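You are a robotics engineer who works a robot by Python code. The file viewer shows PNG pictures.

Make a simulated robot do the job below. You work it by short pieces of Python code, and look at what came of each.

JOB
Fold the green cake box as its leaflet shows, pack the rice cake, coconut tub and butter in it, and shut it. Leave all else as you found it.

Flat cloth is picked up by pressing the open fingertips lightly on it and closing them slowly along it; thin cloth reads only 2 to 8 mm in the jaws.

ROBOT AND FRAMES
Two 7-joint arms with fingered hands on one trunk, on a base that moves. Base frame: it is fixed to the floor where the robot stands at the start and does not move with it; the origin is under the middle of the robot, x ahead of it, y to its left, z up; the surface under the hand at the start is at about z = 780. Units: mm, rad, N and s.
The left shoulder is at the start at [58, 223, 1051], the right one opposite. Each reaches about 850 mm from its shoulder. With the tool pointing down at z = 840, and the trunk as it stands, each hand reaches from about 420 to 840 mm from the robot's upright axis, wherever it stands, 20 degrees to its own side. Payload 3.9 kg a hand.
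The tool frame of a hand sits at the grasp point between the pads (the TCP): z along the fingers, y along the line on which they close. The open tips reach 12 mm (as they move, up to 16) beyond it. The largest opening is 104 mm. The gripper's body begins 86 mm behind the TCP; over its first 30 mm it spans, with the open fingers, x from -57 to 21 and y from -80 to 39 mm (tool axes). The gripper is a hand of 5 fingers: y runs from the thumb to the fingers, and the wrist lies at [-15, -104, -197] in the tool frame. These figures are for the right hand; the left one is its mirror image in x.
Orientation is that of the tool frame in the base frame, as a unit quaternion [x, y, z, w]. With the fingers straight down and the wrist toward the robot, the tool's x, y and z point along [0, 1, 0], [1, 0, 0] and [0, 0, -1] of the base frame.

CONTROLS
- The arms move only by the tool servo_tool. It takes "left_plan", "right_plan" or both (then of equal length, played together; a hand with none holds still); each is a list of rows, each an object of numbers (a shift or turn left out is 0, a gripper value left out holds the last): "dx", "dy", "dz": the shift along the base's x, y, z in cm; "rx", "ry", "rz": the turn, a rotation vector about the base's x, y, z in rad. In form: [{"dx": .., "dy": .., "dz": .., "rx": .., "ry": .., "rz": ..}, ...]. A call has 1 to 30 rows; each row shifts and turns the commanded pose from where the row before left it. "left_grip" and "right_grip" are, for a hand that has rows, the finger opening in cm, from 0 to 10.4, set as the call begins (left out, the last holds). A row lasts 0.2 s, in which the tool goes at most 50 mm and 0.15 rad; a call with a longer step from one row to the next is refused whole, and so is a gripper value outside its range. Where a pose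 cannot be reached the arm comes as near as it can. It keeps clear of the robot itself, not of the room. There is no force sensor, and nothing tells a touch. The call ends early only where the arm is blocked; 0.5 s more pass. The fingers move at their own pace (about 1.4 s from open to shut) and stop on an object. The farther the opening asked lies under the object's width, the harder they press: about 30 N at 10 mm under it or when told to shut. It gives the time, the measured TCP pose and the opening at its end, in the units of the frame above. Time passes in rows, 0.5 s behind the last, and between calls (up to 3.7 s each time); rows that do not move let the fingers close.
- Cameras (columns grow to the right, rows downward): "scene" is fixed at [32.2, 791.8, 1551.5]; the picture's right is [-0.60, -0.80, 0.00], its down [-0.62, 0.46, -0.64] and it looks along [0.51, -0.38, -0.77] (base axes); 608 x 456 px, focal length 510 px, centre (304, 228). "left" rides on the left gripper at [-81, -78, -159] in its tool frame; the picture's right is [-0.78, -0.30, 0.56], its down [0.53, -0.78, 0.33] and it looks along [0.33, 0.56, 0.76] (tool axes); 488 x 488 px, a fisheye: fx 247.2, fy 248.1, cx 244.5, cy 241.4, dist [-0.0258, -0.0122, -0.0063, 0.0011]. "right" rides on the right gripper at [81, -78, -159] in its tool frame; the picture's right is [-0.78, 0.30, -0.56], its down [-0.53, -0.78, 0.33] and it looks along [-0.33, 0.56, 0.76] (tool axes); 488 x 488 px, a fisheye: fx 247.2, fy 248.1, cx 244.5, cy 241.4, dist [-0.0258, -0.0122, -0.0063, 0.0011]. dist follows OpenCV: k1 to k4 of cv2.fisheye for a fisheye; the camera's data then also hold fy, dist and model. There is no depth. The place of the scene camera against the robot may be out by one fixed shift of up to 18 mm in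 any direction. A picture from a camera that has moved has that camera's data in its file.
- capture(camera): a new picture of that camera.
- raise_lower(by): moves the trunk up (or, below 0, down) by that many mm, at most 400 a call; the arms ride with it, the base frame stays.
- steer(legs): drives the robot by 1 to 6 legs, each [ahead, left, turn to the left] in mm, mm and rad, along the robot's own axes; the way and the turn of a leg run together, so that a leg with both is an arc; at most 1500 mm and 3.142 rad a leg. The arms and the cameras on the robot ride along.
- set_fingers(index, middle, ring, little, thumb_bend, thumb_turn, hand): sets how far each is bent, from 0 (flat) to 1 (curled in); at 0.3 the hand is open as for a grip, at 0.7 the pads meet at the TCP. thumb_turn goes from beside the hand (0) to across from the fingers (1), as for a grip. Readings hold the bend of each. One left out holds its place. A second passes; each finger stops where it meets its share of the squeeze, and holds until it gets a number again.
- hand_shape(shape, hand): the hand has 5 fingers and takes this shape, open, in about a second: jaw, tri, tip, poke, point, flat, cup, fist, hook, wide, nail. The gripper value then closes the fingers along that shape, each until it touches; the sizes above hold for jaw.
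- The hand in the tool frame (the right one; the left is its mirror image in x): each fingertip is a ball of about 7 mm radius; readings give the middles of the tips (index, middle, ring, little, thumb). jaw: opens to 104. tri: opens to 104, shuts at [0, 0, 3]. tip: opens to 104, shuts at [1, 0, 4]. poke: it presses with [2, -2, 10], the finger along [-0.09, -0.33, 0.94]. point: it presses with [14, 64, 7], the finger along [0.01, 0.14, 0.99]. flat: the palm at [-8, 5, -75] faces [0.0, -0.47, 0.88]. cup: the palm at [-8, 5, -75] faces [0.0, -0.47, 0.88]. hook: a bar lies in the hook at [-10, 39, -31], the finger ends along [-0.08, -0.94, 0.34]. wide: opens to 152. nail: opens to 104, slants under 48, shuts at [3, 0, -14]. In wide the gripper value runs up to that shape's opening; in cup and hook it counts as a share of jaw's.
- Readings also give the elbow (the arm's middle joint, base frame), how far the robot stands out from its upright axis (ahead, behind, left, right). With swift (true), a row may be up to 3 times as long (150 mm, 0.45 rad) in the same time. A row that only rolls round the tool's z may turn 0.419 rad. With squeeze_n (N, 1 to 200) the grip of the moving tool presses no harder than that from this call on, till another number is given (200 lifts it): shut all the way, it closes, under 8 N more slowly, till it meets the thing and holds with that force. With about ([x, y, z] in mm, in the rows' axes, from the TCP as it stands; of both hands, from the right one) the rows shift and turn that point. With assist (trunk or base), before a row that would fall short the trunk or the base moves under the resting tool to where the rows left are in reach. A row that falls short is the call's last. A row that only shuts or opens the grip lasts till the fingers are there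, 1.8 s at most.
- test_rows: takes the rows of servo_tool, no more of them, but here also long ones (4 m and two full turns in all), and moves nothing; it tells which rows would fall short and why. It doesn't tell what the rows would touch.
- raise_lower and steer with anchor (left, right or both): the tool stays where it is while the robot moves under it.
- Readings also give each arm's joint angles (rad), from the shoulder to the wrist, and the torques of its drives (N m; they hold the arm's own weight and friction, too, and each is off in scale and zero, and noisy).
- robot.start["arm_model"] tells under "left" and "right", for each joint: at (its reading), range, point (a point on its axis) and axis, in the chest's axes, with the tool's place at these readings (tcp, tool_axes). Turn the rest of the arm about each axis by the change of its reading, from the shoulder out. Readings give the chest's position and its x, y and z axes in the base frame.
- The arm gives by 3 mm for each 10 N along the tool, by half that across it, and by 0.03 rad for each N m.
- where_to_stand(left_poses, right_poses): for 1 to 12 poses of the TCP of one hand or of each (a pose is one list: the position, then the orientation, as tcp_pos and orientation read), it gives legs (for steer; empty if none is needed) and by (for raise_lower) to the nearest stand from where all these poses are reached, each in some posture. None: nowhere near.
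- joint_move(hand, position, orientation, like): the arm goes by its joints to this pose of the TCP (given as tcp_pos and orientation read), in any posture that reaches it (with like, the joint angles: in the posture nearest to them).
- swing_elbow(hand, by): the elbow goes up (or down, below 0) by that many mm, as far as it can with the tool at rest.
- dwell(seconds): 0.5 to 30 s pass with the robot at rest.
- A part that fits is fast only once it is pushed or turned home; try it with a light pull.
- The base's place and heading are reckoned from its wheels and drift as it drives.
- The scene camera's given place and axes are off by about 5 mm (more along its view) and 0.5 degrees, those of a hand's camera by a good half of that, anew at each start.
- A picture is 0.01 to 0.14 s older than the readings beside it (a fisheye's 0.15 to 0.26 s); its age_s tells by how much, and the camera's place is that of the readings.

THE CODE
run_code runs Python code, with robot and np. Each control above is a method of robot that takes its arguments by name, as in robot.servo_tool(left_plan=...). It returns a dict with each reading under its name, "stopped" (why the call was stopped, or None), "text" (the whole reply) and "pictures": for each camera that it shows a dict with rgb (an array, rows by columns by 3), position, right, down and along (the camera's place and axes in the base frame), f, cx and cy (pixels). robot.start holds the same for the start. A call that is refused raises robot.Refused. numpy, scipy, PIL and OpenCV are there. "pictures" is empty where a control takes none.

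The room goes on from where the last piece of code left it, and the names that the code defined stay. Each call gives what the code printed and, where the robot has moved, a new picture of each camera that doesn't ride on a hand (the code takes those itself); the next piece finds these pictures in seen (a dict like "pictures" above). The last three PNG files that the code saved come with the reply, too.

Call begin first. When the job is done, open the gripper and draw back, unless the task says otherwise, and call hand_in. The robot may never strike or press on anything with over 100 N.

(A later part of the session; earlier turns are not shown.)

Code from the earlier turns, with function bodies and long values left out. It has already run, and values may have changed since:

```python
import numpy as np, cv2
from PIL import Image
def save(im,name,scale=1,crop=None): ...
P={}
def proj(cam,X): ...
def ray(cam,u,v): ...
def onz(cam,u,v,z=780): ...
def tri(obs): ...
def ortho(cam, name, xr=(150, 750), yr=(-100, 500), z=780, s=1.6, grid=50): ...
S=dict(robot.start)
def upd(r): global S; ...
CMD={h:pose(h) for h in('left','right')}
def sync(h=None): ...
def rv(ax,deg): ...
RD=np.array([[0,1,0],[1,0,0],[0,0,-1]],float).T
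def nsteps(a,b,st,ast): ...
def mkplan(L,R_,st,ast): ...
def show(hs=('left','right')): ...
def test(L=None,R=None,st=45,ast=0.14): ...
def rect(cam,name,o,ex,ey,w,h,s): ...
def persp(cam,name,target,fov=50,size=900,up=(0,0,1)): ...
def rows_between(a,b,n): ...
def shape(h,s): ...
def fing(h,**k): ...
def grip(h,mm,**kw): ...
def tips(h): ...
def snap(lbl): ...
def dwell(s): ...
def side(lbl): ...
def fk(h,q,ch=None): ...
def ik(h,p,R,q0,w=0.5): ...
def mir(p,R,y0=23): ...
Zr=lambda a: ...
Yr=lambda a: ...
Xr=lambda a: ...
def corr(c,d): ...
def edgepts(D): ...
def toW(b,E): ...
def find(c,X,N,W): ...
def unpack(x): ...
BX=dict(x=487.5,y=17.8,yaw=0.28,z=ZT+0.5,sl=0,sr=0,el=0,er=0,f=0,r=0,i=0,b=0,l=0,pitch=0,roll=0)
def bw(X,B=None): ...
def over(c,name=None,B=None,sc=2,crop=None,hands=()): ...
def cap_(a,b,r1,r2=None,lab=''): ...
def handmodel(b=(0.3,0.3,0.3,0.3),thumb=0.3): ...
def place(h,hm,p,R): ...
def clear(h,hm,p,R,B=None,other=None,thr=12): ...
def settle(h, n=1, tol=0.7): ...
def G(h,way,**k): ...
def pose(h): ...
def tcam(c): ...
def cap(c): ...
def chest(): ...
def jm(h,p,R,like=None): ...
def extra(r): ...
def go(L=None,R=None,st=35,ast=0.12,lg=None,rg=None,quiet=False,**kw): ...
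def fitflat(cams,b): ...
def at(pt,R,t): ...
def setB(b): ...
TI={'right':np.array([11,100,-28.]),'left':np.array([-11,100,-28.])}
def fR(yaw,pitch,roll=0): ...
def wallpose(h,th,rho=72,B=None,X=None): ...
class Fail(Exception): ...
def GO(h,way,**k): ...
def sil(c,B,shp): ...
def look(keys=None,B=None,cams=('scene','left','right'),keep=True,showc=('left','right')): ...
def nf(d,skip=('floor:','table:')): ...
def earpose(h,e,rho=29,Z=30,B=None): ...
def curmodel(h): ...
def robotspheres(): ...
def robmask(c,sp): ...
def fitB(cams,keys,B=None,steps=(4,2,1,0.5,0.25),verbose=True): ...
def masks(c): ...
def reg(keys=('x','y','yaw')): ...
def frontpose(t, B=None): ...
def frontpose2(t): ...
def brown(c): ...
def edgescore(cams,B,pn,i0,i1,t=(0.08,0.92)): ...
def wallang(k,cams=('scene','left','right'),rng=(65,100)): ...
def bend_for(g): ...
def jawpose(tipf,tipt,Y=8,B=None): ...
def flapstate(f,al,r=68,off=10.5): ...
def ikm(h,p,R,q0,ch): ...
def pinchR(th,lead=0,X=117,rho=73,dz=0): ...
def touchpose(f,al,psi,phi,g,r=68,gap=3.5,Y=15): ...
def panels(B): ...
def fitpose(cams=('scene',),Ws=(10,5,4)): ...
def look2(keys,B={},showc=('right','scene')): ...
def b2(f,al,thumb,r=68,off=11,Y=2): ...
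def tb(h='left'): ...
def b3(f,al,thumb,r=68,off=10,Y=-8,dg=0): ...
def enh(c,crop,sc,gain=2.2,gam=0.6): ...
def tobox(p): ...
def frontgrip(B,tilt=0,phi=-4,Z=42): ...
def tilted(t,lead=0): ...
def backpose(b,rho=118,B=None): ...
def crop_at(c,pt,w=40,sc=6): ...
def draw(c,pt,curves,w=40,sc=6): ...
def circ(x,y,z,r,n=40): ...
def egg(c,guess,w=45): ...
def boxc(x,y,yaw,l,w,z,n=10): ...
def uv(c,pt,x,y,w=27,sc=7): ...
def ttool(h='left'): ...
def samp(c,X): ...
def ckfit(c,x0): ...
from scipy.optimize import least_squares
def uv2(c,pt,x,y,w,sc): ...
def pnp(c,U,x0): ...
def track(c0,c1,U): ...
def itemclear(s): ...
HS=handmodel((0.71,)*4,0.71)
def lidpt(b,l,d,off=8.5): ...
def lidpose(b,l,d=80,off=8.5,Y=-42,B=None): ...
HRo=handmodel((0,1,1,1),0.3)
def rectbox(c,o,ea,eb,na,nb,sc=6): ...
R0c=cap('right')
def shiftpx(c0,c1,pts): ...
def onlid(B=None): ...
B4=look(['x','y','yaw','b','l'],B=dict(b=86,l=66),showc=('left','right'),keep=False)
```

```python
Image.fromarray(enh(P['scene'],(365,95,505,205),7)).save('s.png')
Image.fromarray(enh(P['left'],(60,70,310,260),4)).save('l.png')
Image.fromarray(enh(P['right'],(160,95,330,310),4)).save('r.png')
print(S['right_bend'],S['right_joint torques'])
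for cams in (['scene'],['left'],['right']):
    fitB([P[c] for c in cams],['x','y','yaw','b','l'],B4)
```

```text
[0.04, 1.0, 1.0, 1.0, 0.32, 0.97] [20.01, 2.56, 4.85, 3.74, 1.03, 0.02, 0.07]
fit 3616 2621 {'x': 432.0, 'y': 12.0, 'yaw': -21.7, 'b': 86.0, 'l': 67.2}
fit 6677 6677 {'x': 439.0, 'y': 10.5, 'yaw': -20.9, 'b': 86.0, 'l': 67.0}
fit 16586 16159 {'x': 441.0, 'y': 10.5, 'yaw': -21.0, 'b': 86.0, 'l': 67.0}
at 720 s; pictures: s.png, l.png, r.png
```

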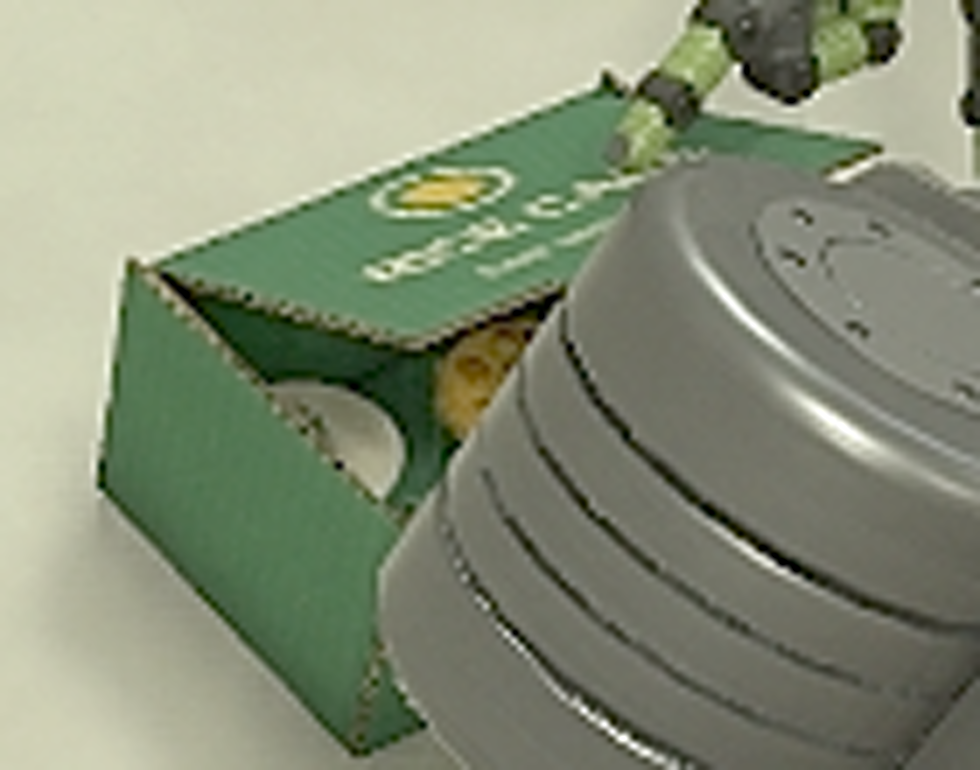

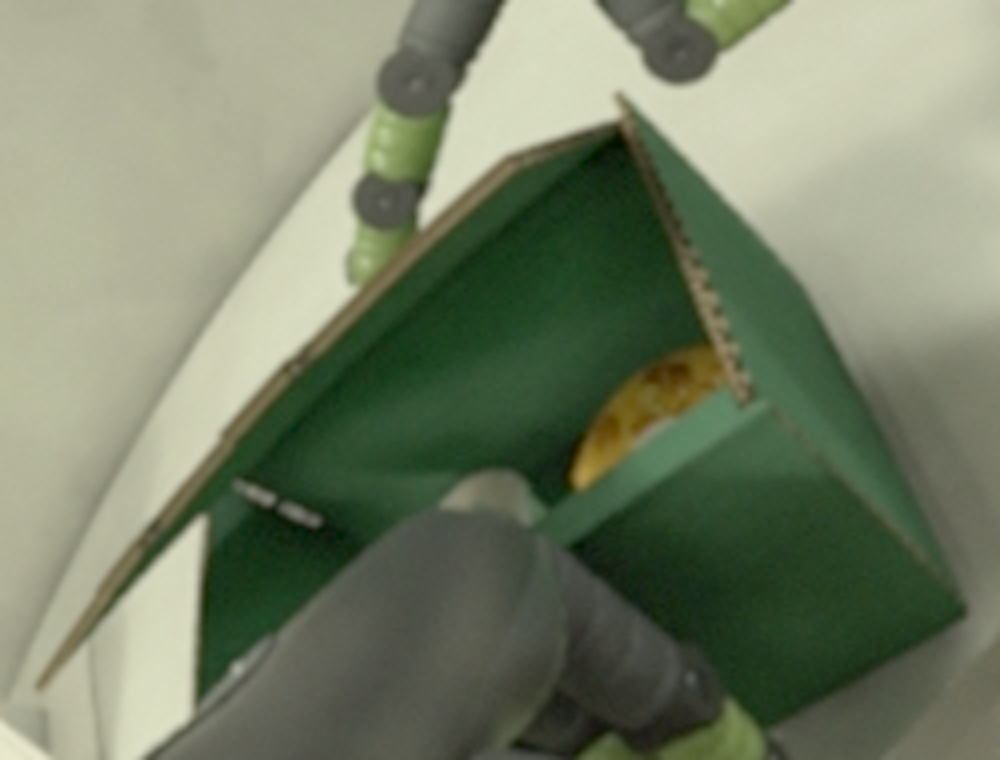

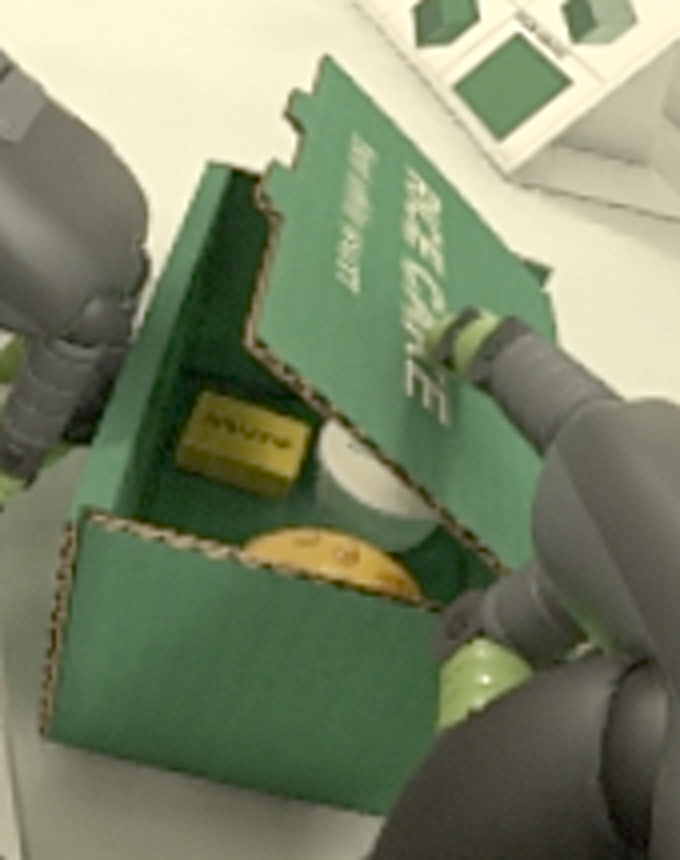

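```python
def cpt(n,b,l):
    def L(d,Y,off=0): q=lidpt(b,l,d,off); return [q[0],Y,q[1]]
    return np.array({'lrt':[128,87.5,91.6],'lrb':[128,88,-0.5],'flb':[-1,88,-0.5],'rrt':[128,-86.5,91.6],'rft':[3,-86.5,91.6],'frb':[-1,-88,-0.5],'rrb':[129.5,-88,-0.5],
      'lidl':L(120.4,81.7),'lidr':L(120.4,-81.7),'crl':L(0,81.7),'ridl':[0,85,93.5],'ridr':[0,-85,93.5],'lft':[3,87.5,91.6]}[n],float)
def cornerfit(obs,b0,l0,verbose=True):
    # obs: list of (cam, crop, scale, {name:(x,y)})
    def res(x):
        out=[]
        for k,(c,cr,sc,pts) in enumerate(obs):
            q=x[2+6*k:8+6*k]; R_=Zr(BX['yaw']+q[3])@Yr(q[4])@Xr(q[5]); o=bw([0,0,0])+q[:3]
            for n,(u,v) in pts.items(): out+=list(proj(c,R_@cpt(n,x[0],x[1])+o)-[cr[0]+(u+.5)/sc-.5,cr[1]+(v+.5)/sc-.5])
            out+=[q[2]/4,q[4]/1,q[5]/1]
        return np.array(out)
    r=least_squares(res,[b0,l0]+[0]*6*len(obs))
    if verbose: print('b,l',r.x[:2].round(1),'rms',np.sqrt((r.fun**2).mean()).round(2),'sd',np.sqrt(np.diag(np.linalg.inv(r.jac.T@r.jac)))[:2].round(1),'tongue',lidpt(*r.x[:2],127.4,0).round(1)); print(r.x[2:].reshape(-1,6).round(1))
    return r.x
obs=[(P['scene'],(365,95),7,dict(lrt=(133,259),lrb=(100,485),flb=(360,757),rrt=(607,72),lidl=(415,348),lidr=(882,147),crl=(160,272))),
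(P['left'],(60,70),4,dict(rrt=(619,94),rft=(745,400),frb=(965,608),rrb=(800,278),lidr=(508,160),lidl=(40,688),lrt=(207,514))),
(P['right'],(160,95),4,dict(lidl=(327,54),lidr=(250,343),lrt=(550,271),rft=(88,516),frb=(45,735),ridl=(210,162)))]
x=cornerfit(obs,88,66)
for o in obs: cornerfit([o],88,66)
```

```text
b,l [88.6 62.5] rms 1.38 sd [0.7 1. ] tongue [ 19.9 145.1]
[[ 1.6 -6.5 -6.4 -3.7 -1.5 -0. ]
 [ 0.7 -0.3  0.1 -2.5  0.2 -0.1]
 [ 4.1  1.6 -0.8 -3.8 -0.4  0. ]]
b,l [91.6 62. ] rms 0.58 sd [1.6 2.3] tongue [ 12.8 140.1]
[[ 2.5 -8.3 -4.1 -4.   0.5 -0.1]]
b,l [84.8 67.2] rms 1.9 sd [1.3 1.8] tongue [ 24.3 142.9]
[[-1.2 -0.1  1.1 -2.5  0.  -0.3]]
b,l [89.5 60.6] rms 0.47 sd [0.9 1.5] tongue [ 19.7 147.1]
[[ 4.5  3.  -2.3 -3.9 -0.3  0.3]]
at 720 s; pictures: none, as the robot has not moved
```

```python
Rn=P['right']
a=enh(R0c,(250,150,340,230),7); b=enh(Rn,(250,150,340,230),7)
p,R=pose('right')
for im,c,t in ((b,Rn,np.array([11,97,-25.5])),(b,Rn,ttool('right')[0])):
    u=proj(c,p+R@t); cv2.circle(im,(int((u[0]-250+.5)*7),int((u[1]-150+.5)*7)),4,(255,0,0) if t[0]==11 else (0,0,255),-1)
u=proj(Rn,p+R@np.array([11,97,-25.5])); cv2.circle(a,(int((u[0]-250+.5)*7),int((u[1]-150+.5)*7)),4,(255,0,0),-1)
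Image.fromarray(np.hstack([a,b])).save('r.png')
dwell(1.0); print(ttool('right')[0],S['right_bend'])
```

```text
[ 14.9  94.4 -22. ] [0.02, 1.0, 1.0, 1.0, 0.32, 0.97]
at 721 s; pictures: scene, r.png
```

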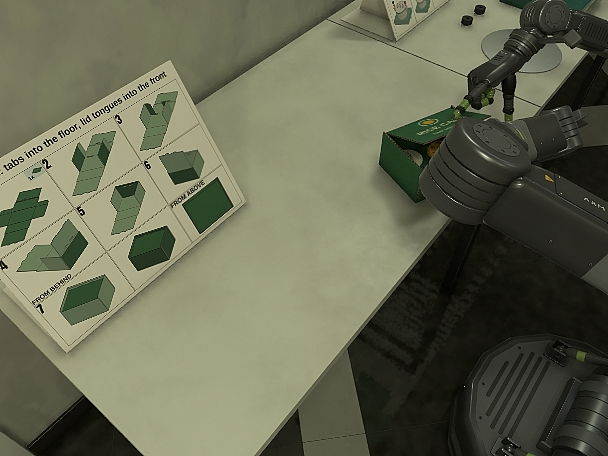

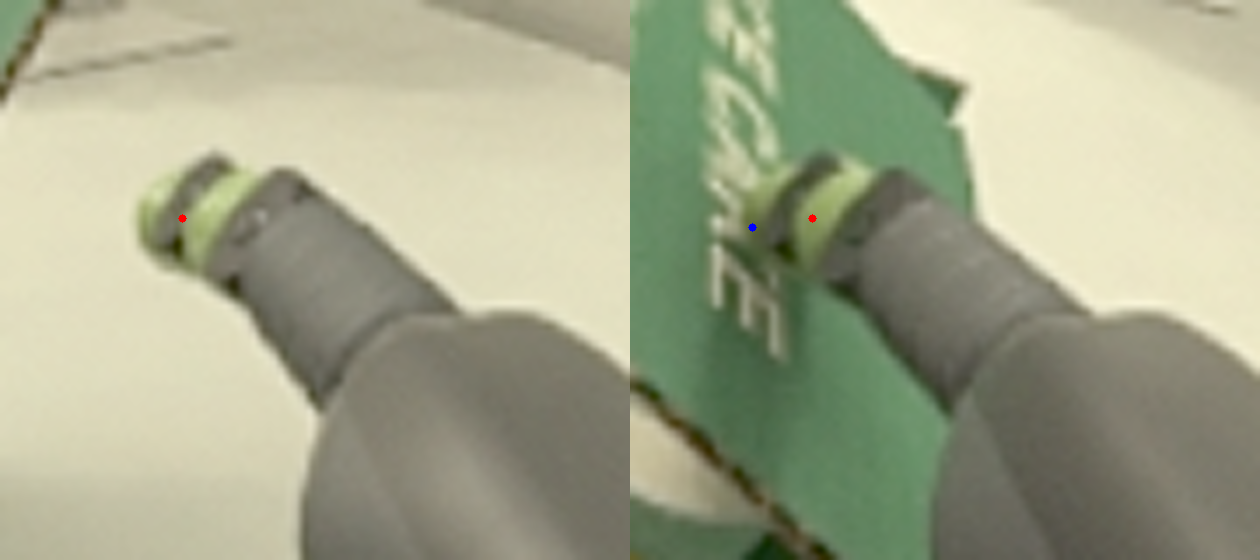

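```python
BX.update(x=440,y=10.5,yaw=-20.7,b=90,l=61)
HLt=handmodel((0.3,0.95,0.95,0.95),0.3)
TLt=np.array([0,57.5,4])
def anchor(X=3,Y=-58,Z=100.5,yw=-25,pt=-35): 
    return at(bw([X,Y,Z]),Zr(BX['yaw']+yw)@Yr(pt)@RD,TLt)
oth=place('right',HRo,*pose('right'))
print(clear('left',HLt,*anchor(),other=oth,thr=40))
print(clear('left',HLt,*anchor(),B=dict(BX,b=84,l=88),other=place('right',HRo,*lidpose(84,96)),thr=40))
p,R=pose('left'); ex=Zr(BX['yaw'])@np.array([1,0,0])
way=[(p-ex*25,R),(p-ex*35+[0,0,50],R),anchor(-25,-58,125),anchor(3,-58,112),anchor()]
test(L=way)
```

```text
{'r:index_tip': 2, 'f:index_tip': 3, 'er:index_tip': 4, 'i:index_tip': 4, 'sr:index_tip': 17, 'f:index': 19, 'r:index': 19, 'er:index': 22, 'i:index': 22, 'f:ring': 30, 'r:ring': 30, 'sr:index': 32, 'f:middle': 33, 'r:middle': 33, 'l:index_tip': 33, 'l:index': 33, 'f:little': 36, 'r:little': 36, 'i:ring': 36, 'i:middle': 40}
{'r:index_tip': 2, 'f:index_tip': 3, 'er:index_tip': 4, 'i:index_tip': 4, 'l:index_tip': 10, 'sr:index_tip': 17, 'f:index': 19, 'r:index': 19, 'er:index': 22, 'i:index': 22, 'l:index': 25, 'f:ring': 30, 'r:ring': 30, 'other:index_tip': 30, 'sr:index': 32, 'f:middle': 33, 'r:middle': 33, 'f:little': 36, 'r:little': 36, 'i:ring': 36, 'other:index': 39, 'i:middle': 40}
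every row is in reach
left fingertips at the last pose, as now bent (base frame): [[378.0, 75.0, 850.0], [385.0, 92.0, 850.0], [394.0, 105.0, 853.0], [397.0, 122.0, 864.0], [375.0, 85.0, 847.0]]
at 721 s; pictures: scene
```

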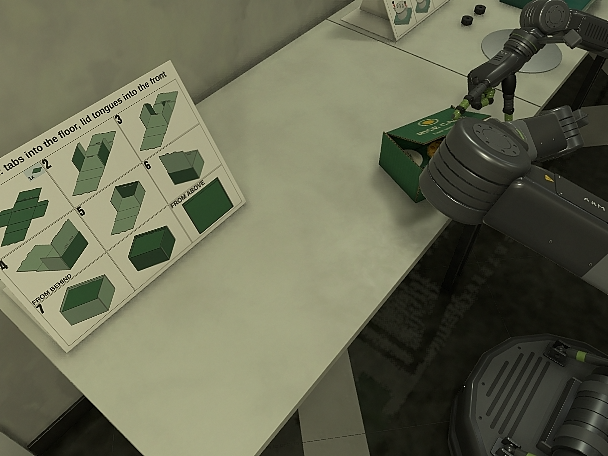

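```python
sync('left')
GO('left',[(p-ex*25,R),(p-ex*45+[0,0,30],R),anchor(-50,-58,115)],st=20,ast=0.1)
shape('left','tip'); grip('left',100); dwell(1.0); print(ttool('left').tolist())
GO('left',[anchor(-15,-58,115),anchor(1,-58,113)],st=10); settle('left'); print(tb('left')[0])
for c in ('scene','left','right'): cap(c)
over(P['left'],'l.png'); Image.fromarray(enh(P['right'],(130,95,330,310),4)).save('r.png')
```

```text
['left hand out of reach, approached as far as the arm can: row 10 (row 10: joint 4 at its end (1 is at the shoulder); short by 3.0 mm and 0.087 rad)']
left [339.81   9.84 857.  ] err [ 1.58  0.57 -9.1 ] deg [ 8.74 14.44 12.05] gap 0.0 q [ 2.07  0.5  -1.99  2.52  0.48 -1.19  1.83]
Traceback (most recent call last):
  File "code157", line 2, in <module>
    GO('left',[(p-ex*25,R),(p-ex*45+[0,0,30],R),anchor(-50,-58,115)],st=20,ast=0.1)
    ~~^^^^^^^^^^^^^^^^^^^^^^^^^^^^^^^^^^^^^^^^^^^^^^^^^^^^^^^^^^^^^^^^^^^^^^^^^^^^^
  File "code30", line 4, in GO
    if not G(h,way,**k): raise Fail('move failed')
                         ^^^^^^^^^^^^^^^^^^^^^^^^^
Fail: move failed
at 724 s; pictures: scene
```

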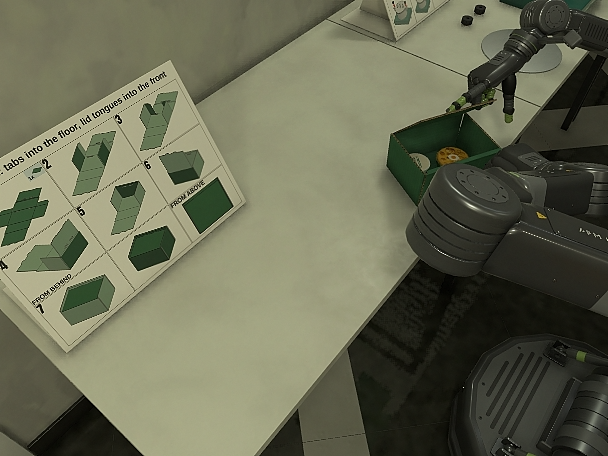

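```python
B4=look(['x','y','yaw','b','l'],B=dict(x=420,y=15,yaw=-22,b=90,l=45),showc=('left','right'),keep=False)
over(P['scene'],'s.png',B4,sc=4,crop=(360,60,540,230)); print(onlid(B4))
```

```text
fit 33830 27000 {'x': 421.5, 'y': 23.5, 'yaw': -28.4, 'b': 88.5, 'l': 45.0}
{'d': 74.2, 'off': -12.5, 'Y': -36.0, 'tip': [13.5, 97.0, -26.7], 'tongue': [43.8, 175.9]}
at 724 s; pictures: l.png, r.png, s.png
```

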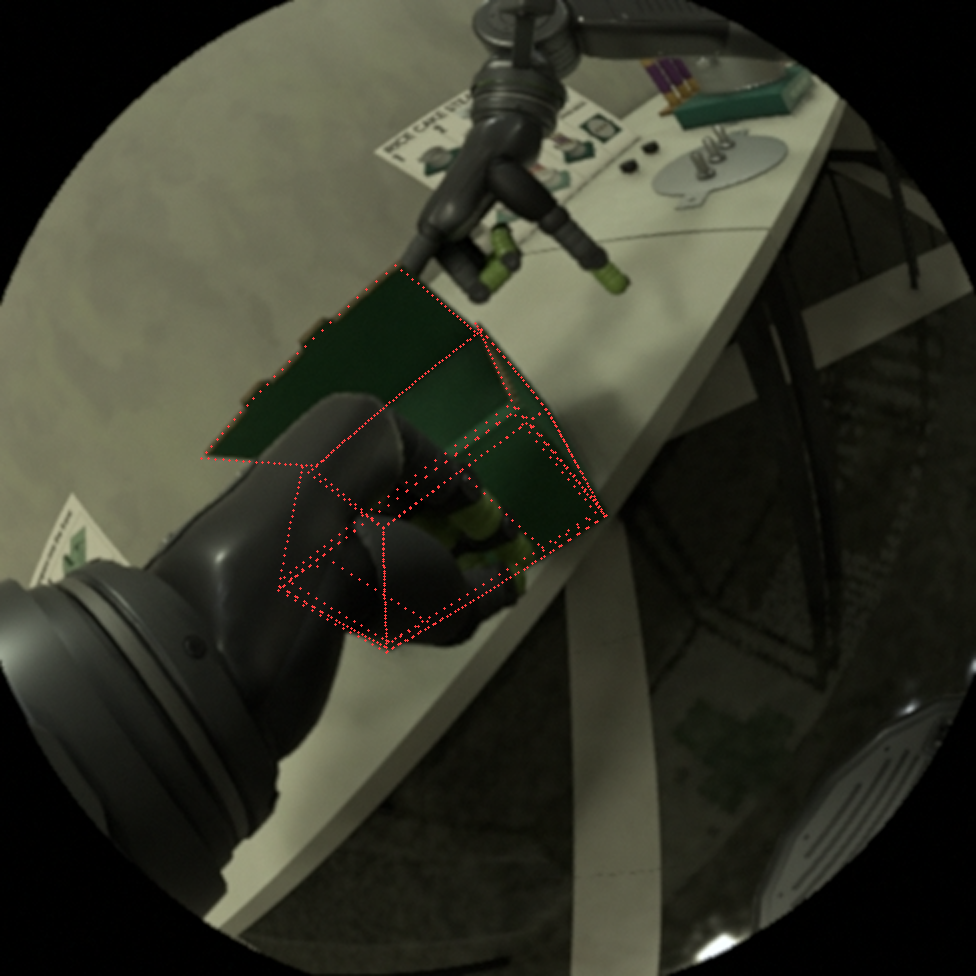

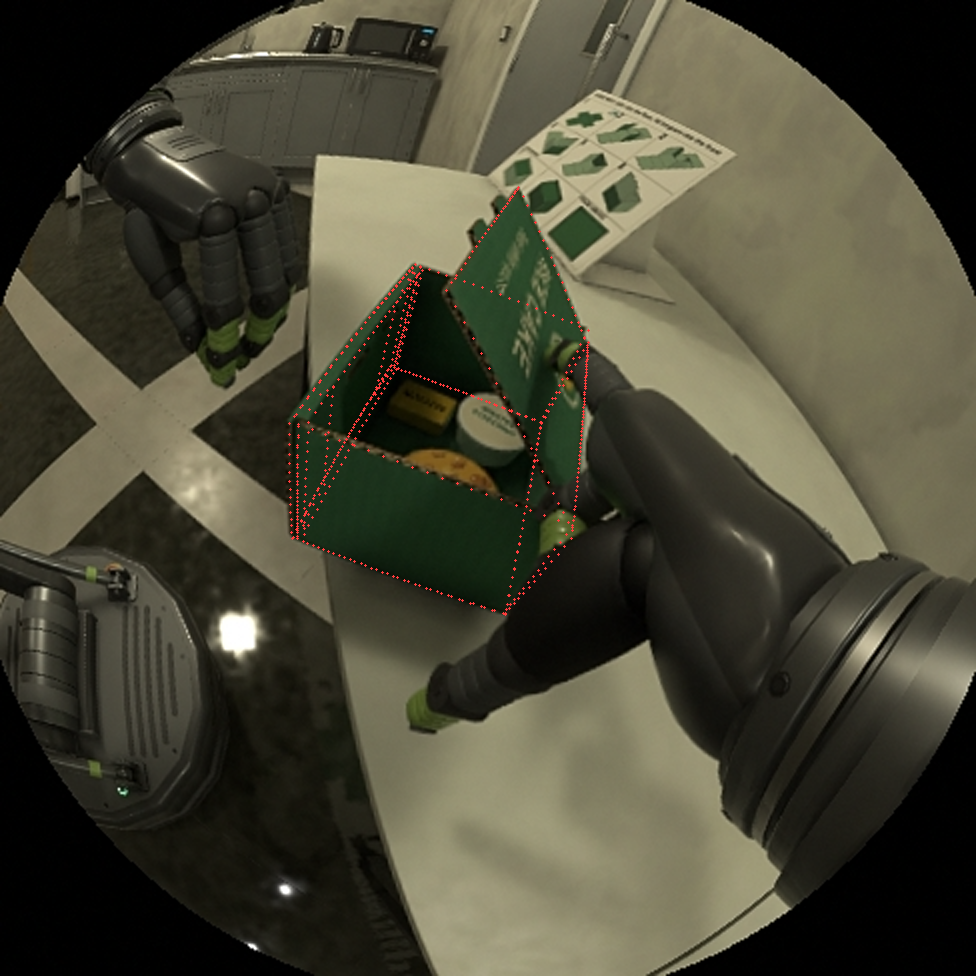

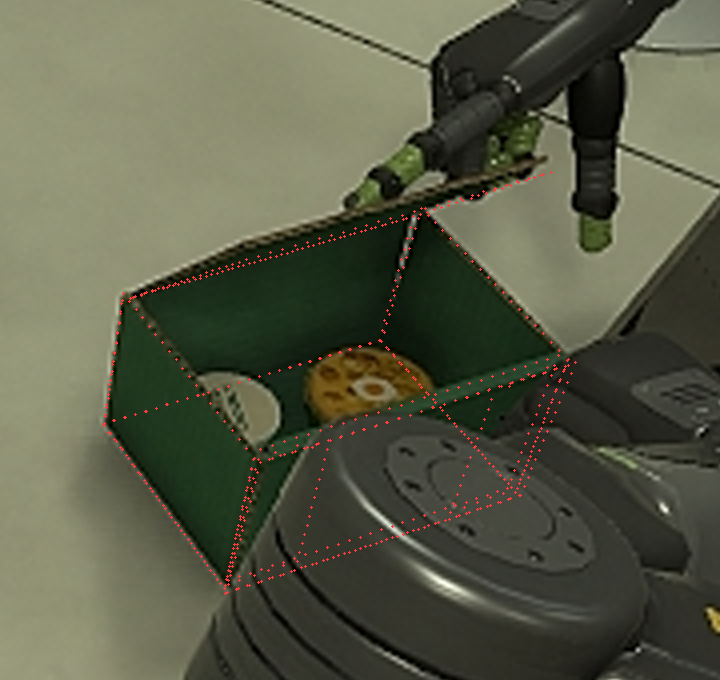

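```python
show(); print(S['trunk travel left (down, up)'],S['chest position'],S['chest axes'],S['right_joint torques'],S['left_elbow'],S['right_elbow'])
BX.update(B4); print(onlid())
print(S['text'][:1500])
Image.fromarray(enh(P['right'],(130,80,330,320),4)).save('r.png')
```

```text
left [339.81   9.84 857.  ] err [0. 0. 0.] deg [0. 0. 0.] gap 0.0 q [ 2.07  0.5  -1.99  2.52  0.48 -1.19  1.83]
right [ 448.16 -127.05  864.7 ] err [1.55 1.   1.32] deg [ 0.1   0.36 -0.31] gap 144.6 q [ 1.21  0.91 -0.86  1.76  1.83 -1.2  -0.24]
[-165.0, 227.0] [-21.8, 16.0, 1045.7] [[0.9542, 0.2361, -0.1839], [-0.24, 0.9708, 0.0009], [0.1787, 0.0432, 0.9829]] [20.73, 2.65, 5.44, 3.72, 0.84, 0.49, 0.11] [202.2, 444.1, 1121.2] [311.8, -388.3, 940.6]
{'d': 55.9, 'off': 6.8, 'Y': -28.7, 'tip': [13.5, 97.0, -26.7], 'tongue': [43.8, 175.9]}
taken
at 724 s; pictures: r.png
```

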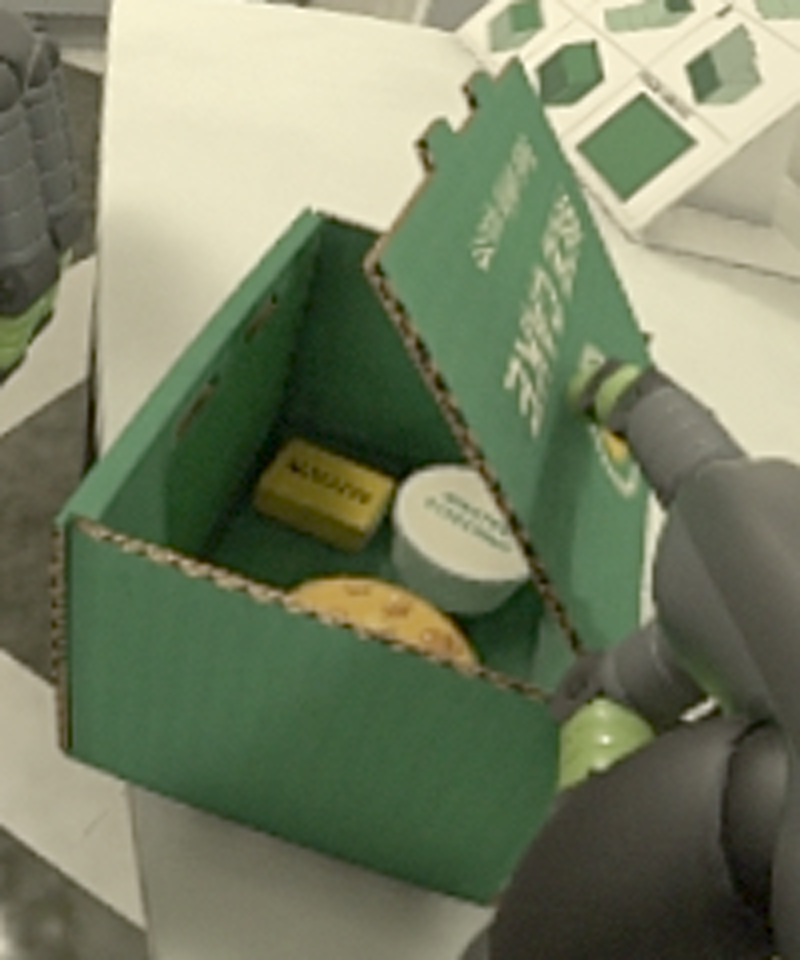

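```python
Ra=cap('right'); Sa=cap('scene'); La=cap('left')
sync('right'); p,R=pose('right'); ex=Zr(BX['yaw'])@np.array([1,0,0])
GO('right',[(p+ex*8+[0,0,-7],R)],st=2.5); print(ttool('right')[0])
B4=look(['x','y','yaw','b','l'],B=dict(b=84,l=52),showc=(),keep=False); print(onlid(B4))
Image.fromarray(np.hstack([enh(Ra,(130,80,330,320),3),enh(P['right'],(130,80,330,320),3)])).save('r.png')
Image.fromarray(np.hstack([enh(Sa,(370,80,520,220),4),enh(P['scene'],(370,80,520,220),4)])).save('s.png')
```

```text
right [ 454.13 -131.63  857.  ] err [-1.06 -0.77 -0.7 ] deg [-0.04 -0.1  -0.01] gap 138.9 q [ 1.2   0.9  -0.86  1.73  1.84 -1.2  -0.27]
[ 13.7  93.5 -19.8]
fit 45358 30400 {'x': 414.5, 'y': 26.0, 'yaw': -30.6, 'b': 86.5, 'l': 43.5}
{'d': 44.0, 'off': -4.6, 'Y': -32.2, 'tip': [13.7, 93.5, -19.8], 'tongue': [52.5, 180.9]}
at 726 s; pictures: scene, r.png, s.png
```

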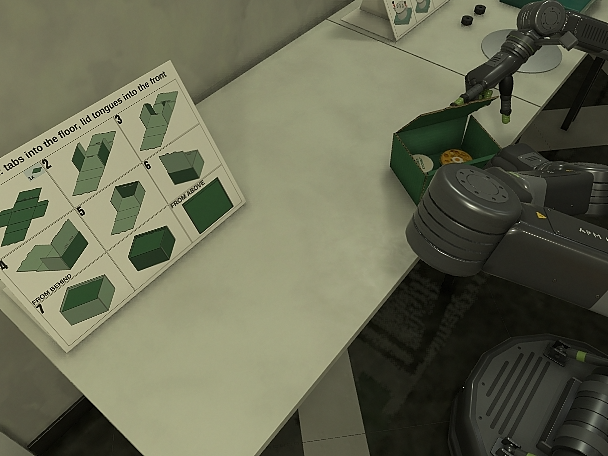

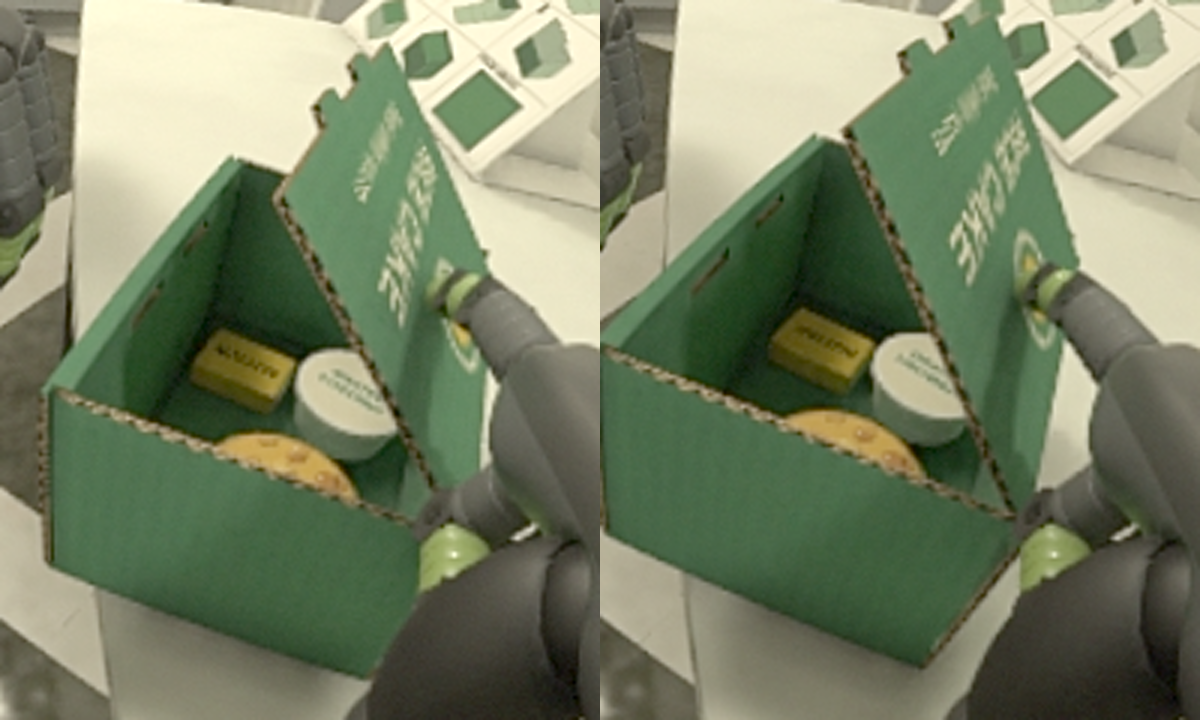

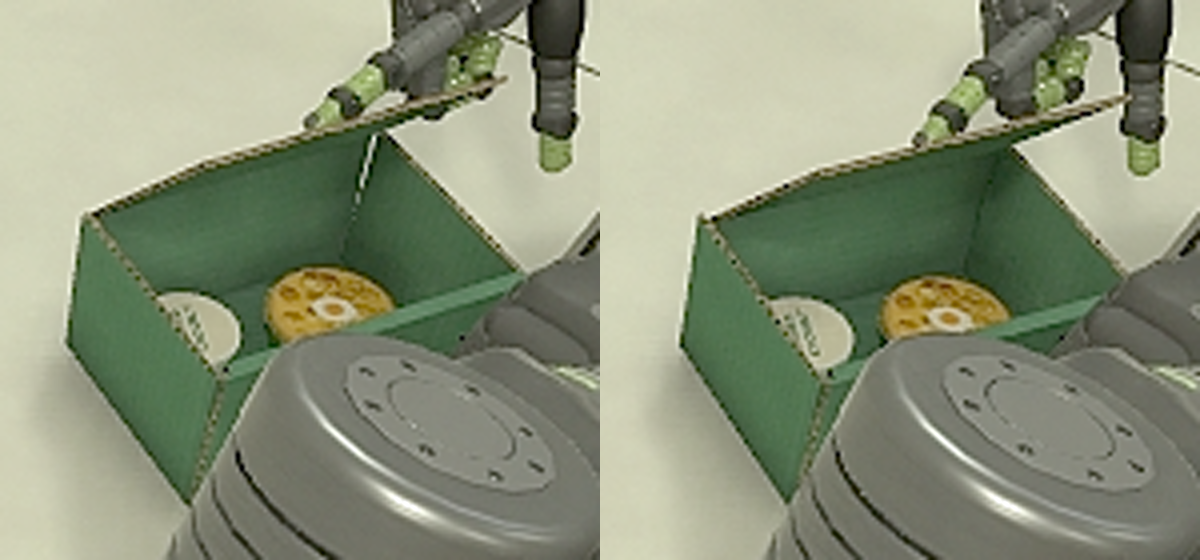

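```python
BX.update(B4); BX.update(b=90,l=42)
Rs=Zr(BX['yaw'])@Yr(3)@RD
sync('left')
way=[(bw([-62,-25,55]),Rs),(bw([-52,-25,35]),Rs)]
print(clear('left',HS,*pose('left'),thr=40),clear('left',HS,*way[0],thr=40),clear('left',HS,*way[1],thr=20))
test(L=way)
GO('left',way,st=12,ast=0.09); settle('left')
GO('left',[(bw([-46,-25,35]),Rs)],st=4)
cap('right'); over(P['right'],'r.png')
```

```text
{'f:middle': 34, 'r:middle': 34, 'f:ring': 35, 'f:index': 35, 'r:ring': 35, 'r:index': 35, 'f:ring_tip': 36, 'f:middle_tip': 36, 'r:ring_tip': 36, 'r:middle_tip': 36, 'f:index_tip': 37, 'r:index_tip': 37, 'er:middle': 38, 'er:index': 38, 'er:middle_tip': 40} {'f:ring': 17, 'r:ring': 17, 'f:middle': 18, 'f:index': 18, 'r:middle': 18, 'r:index': 18, 'f:little': 20, 'r:little': 20, 'er:index': 23, 'i:ring': 25, 'i:middle': 25, 'i:index': 25, 'i:little': 27, 'el:little': 33, 'er:middle': 33, 'f:ring_tip': 37, 'f:little_tip': 37, 'f:index_tip': 38, 'f:middle_tip': 38, 'r:little_tip': 38} {'f:little': 7, 'f:ring': 7, 'r:little': 7, 'f:middle': 8, 'f:index': 8, 'r:ring': 8, 'r:middle': 8, 'r:index': 8, 'er:index': 14, 'i:little': 14, 'i:ring': 14, 'i:middle': 15, 'i:index': 15, 'f:palm': 19, 'r:palm': 19}
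every row is in reach
left fingertips at the last pose, as now bent (base frame): [[339.0, 108.0, 812.0], [343.0, 126.0, 813.0], [349.0, 140.0, 815.0], [356.0, 155.0, 827.0], [334.0, 117.0, 814.0]]
left [356.94  31.14 815.7 ] err [-0.07  0.19 -0.1 ] deg [-0.12 -0.   -0.08] gap 0.0 q [ 2.16  0.44 -2.05  2.28  1.   -0.99  1.54]
left [361.22  28.43 815.7 ] err [-0.96  0.54 -0.1 ] deg [-0.27  0.06 -0.08] gap 0.0 q [ 2.16  0.43 -2.04  2.26  1.02 -0.98  1.52]
at 730 s; pictures: scene, r.png
```

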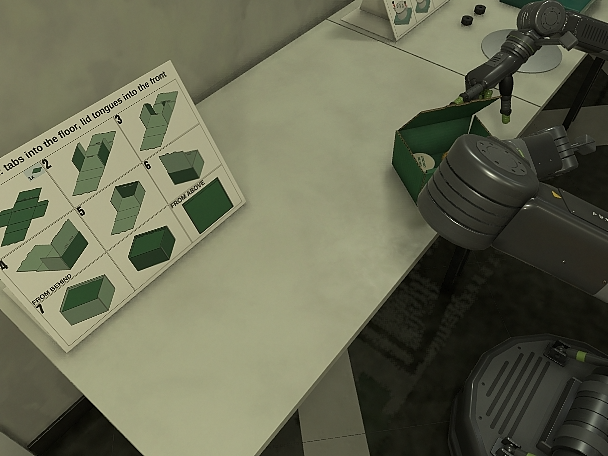

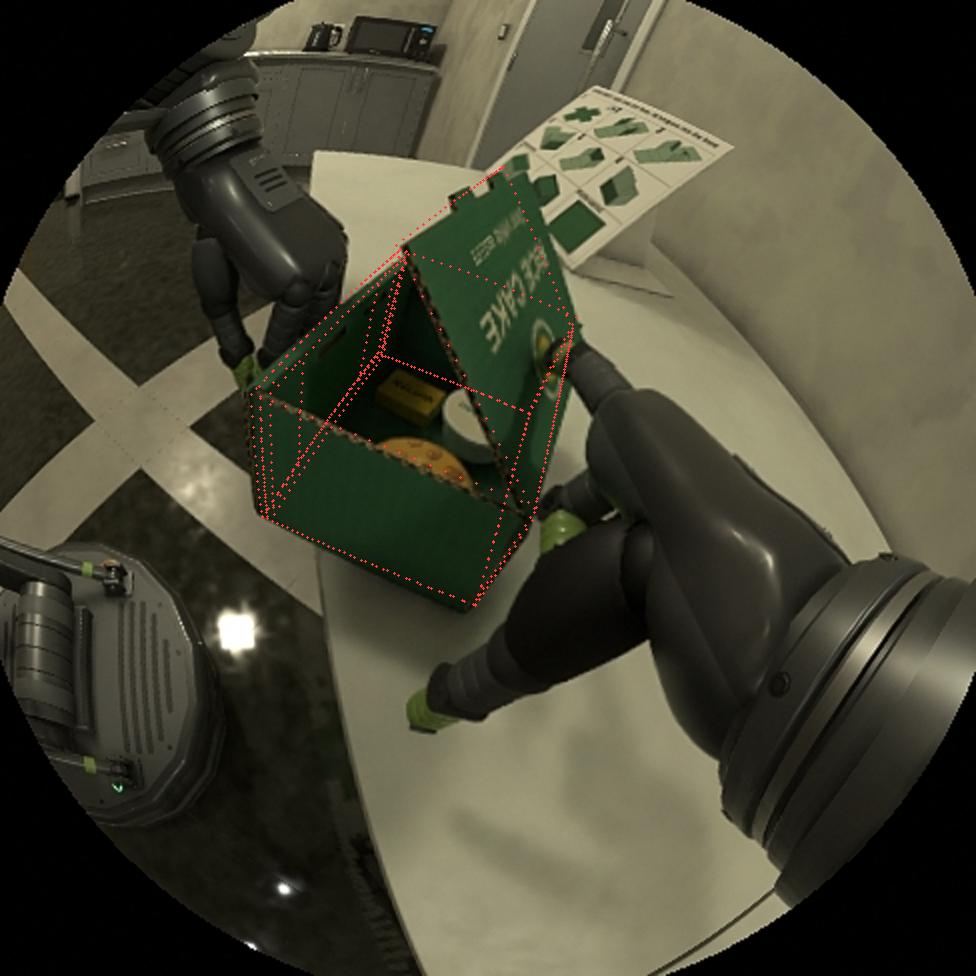

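```python
sync('right'); p,R=pose('right'); ex=Zr(-32)@np.array([1,0,0]); ey=Zr(-32)@np.array([0,1,0])
way=[(p+ex*25+[0,0,14],R),(p+ex*60+[0,0,16],R),(p+ex*95+[0,0,12],R)]
test(R=way)
GO('right',way,st=10)
B4=look(['x','y','yaw','b','l'],B=dict(x=412,y=27,yaw=-34,b=60,l=40),showc=('left','right'),keep=True); print(onlid(B4))
over(P['scene'],'s.png',B4,sc=4,crop=(360,40,540,230))
```

```text
every row is in reach
right fingertips at the last pose, as now bent (base frame): [[594.0, 41.0, 914.0], [584.0, -71.0, 917.0], [598.0, -78.0, 916.0], [610.0, -82.0, 916.0], [542.0, -102.0, 857.0]]
right [ 532.91 -180.    869.4 ] err [-1.38  1.97  0.7 ] deg [-0.02  0.02 -0.11] gap 142.9 q [ 1.33  0.76 -0.84  1.3   1.87 -1.39 -0.51]
fit 41360 34260 {'x': 409.5, 'y': 28.0, 'yaw': -33.8, 'b': 60.5, 'l': 43.5}
{'d': 45.2, 'off': 55.7, 'Y': -13.9, 'tip': [11.6, 95.8, -24.1], 'tongue': [139.6, 196.3]}
at 732 s; pictures: scene, l.png, r.png, s.png
```

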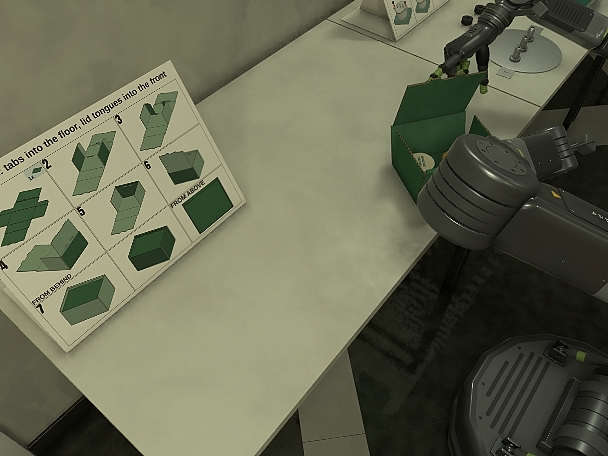

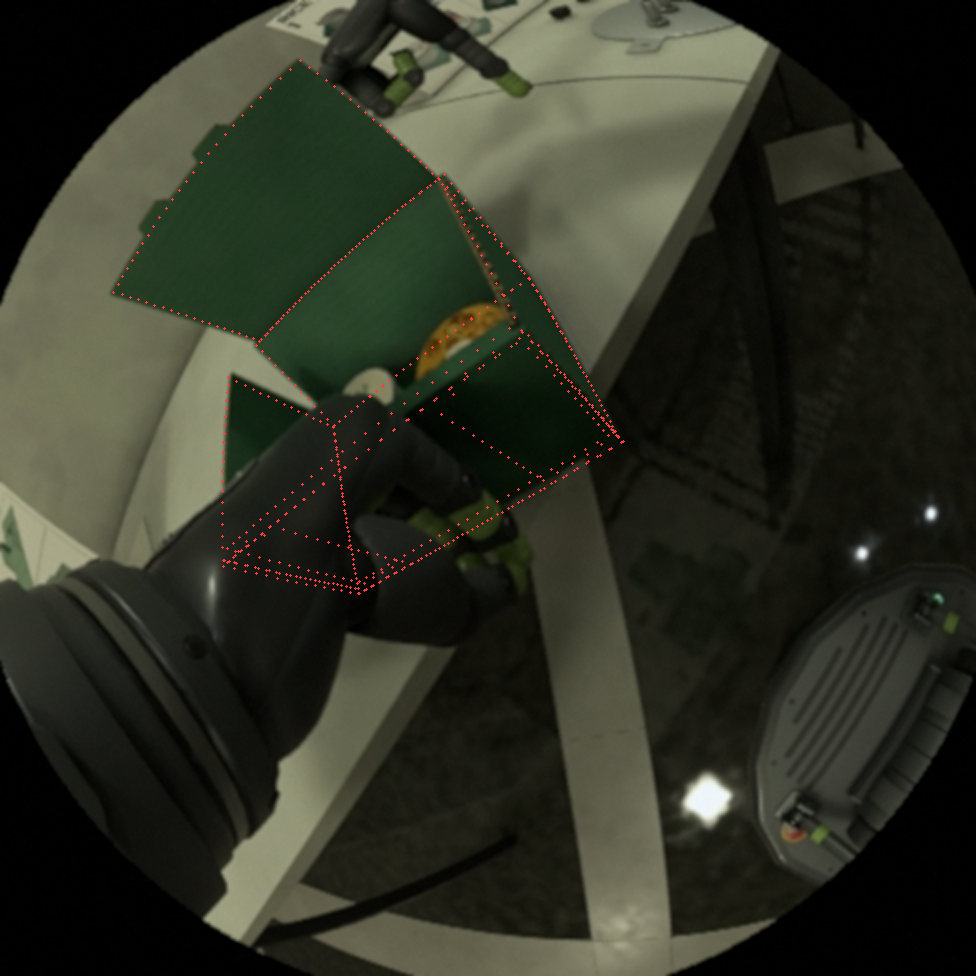

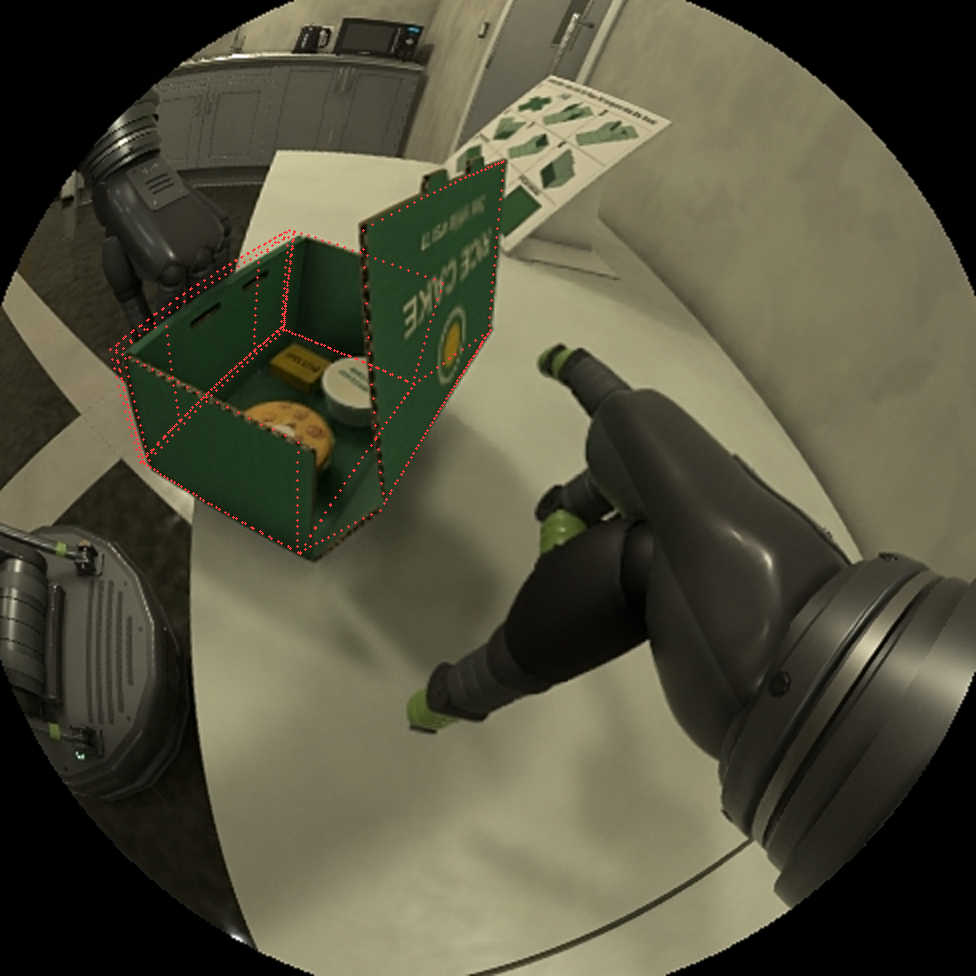

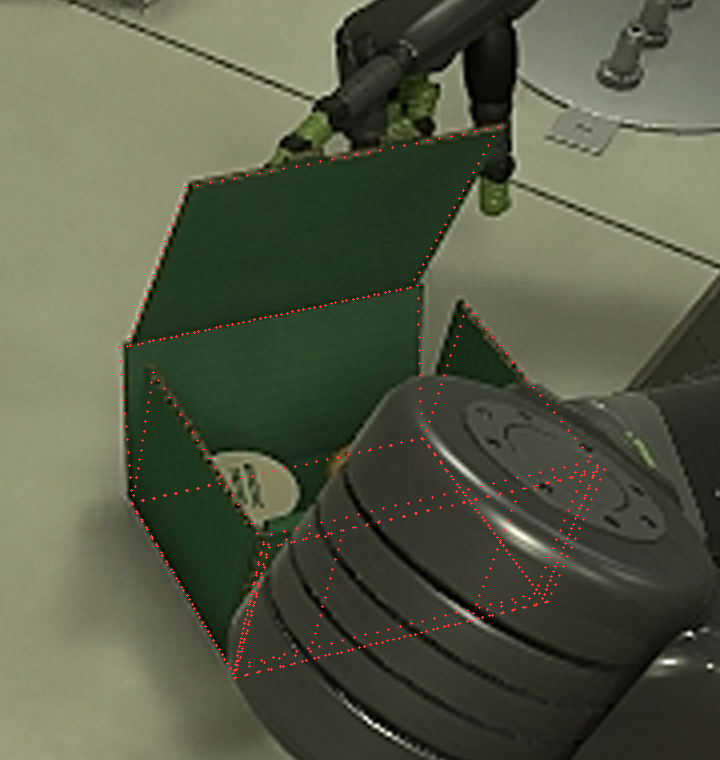

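```python
p,R=CMD['right']
GO('right',[(p+[10,-110,10],R)],st=25)
sync('left'); p0,R0_=pose('left')
way=[]
for t in (0.25,0.5,0.75,1.0):
    yw=-30.6+t*13
    way.append((p0+np.array([52,-32,0])*t,Zr(yw)@Yr(3)@RD))
GO('left',way[:2],st=4,ast=0.03)
B4=look(['x','y','yaw'],B=dict(x=432,y=18,yaw=-26),showc=('left',)); print(tobox(pose('left')[0]))
```

```text
right [ 543.58 -290.31  878.6 ] err [-0.71  1.66 -0.1 ] deg [-0.06 -0.09 -0.12] gap 142.9 q [ 1.4   0.81 -0.8   1.    1.92 -1.59 -0.77]
left [386.83  12.91 816.8 ] err [-0.6   0.43  1.  ] deg [0.5  0.27 0.1 ] gap 0.0 q [ 2.14  0.35 -2.02  2.15  1.06 -1.04  1.58]
fit 64685 28675 {'x': 437.0, 'y': 10.0, 'yaw': -33.2}
[-43.57 -25.03  36.  ]
at 736 s; pictures: scene, l.png
```

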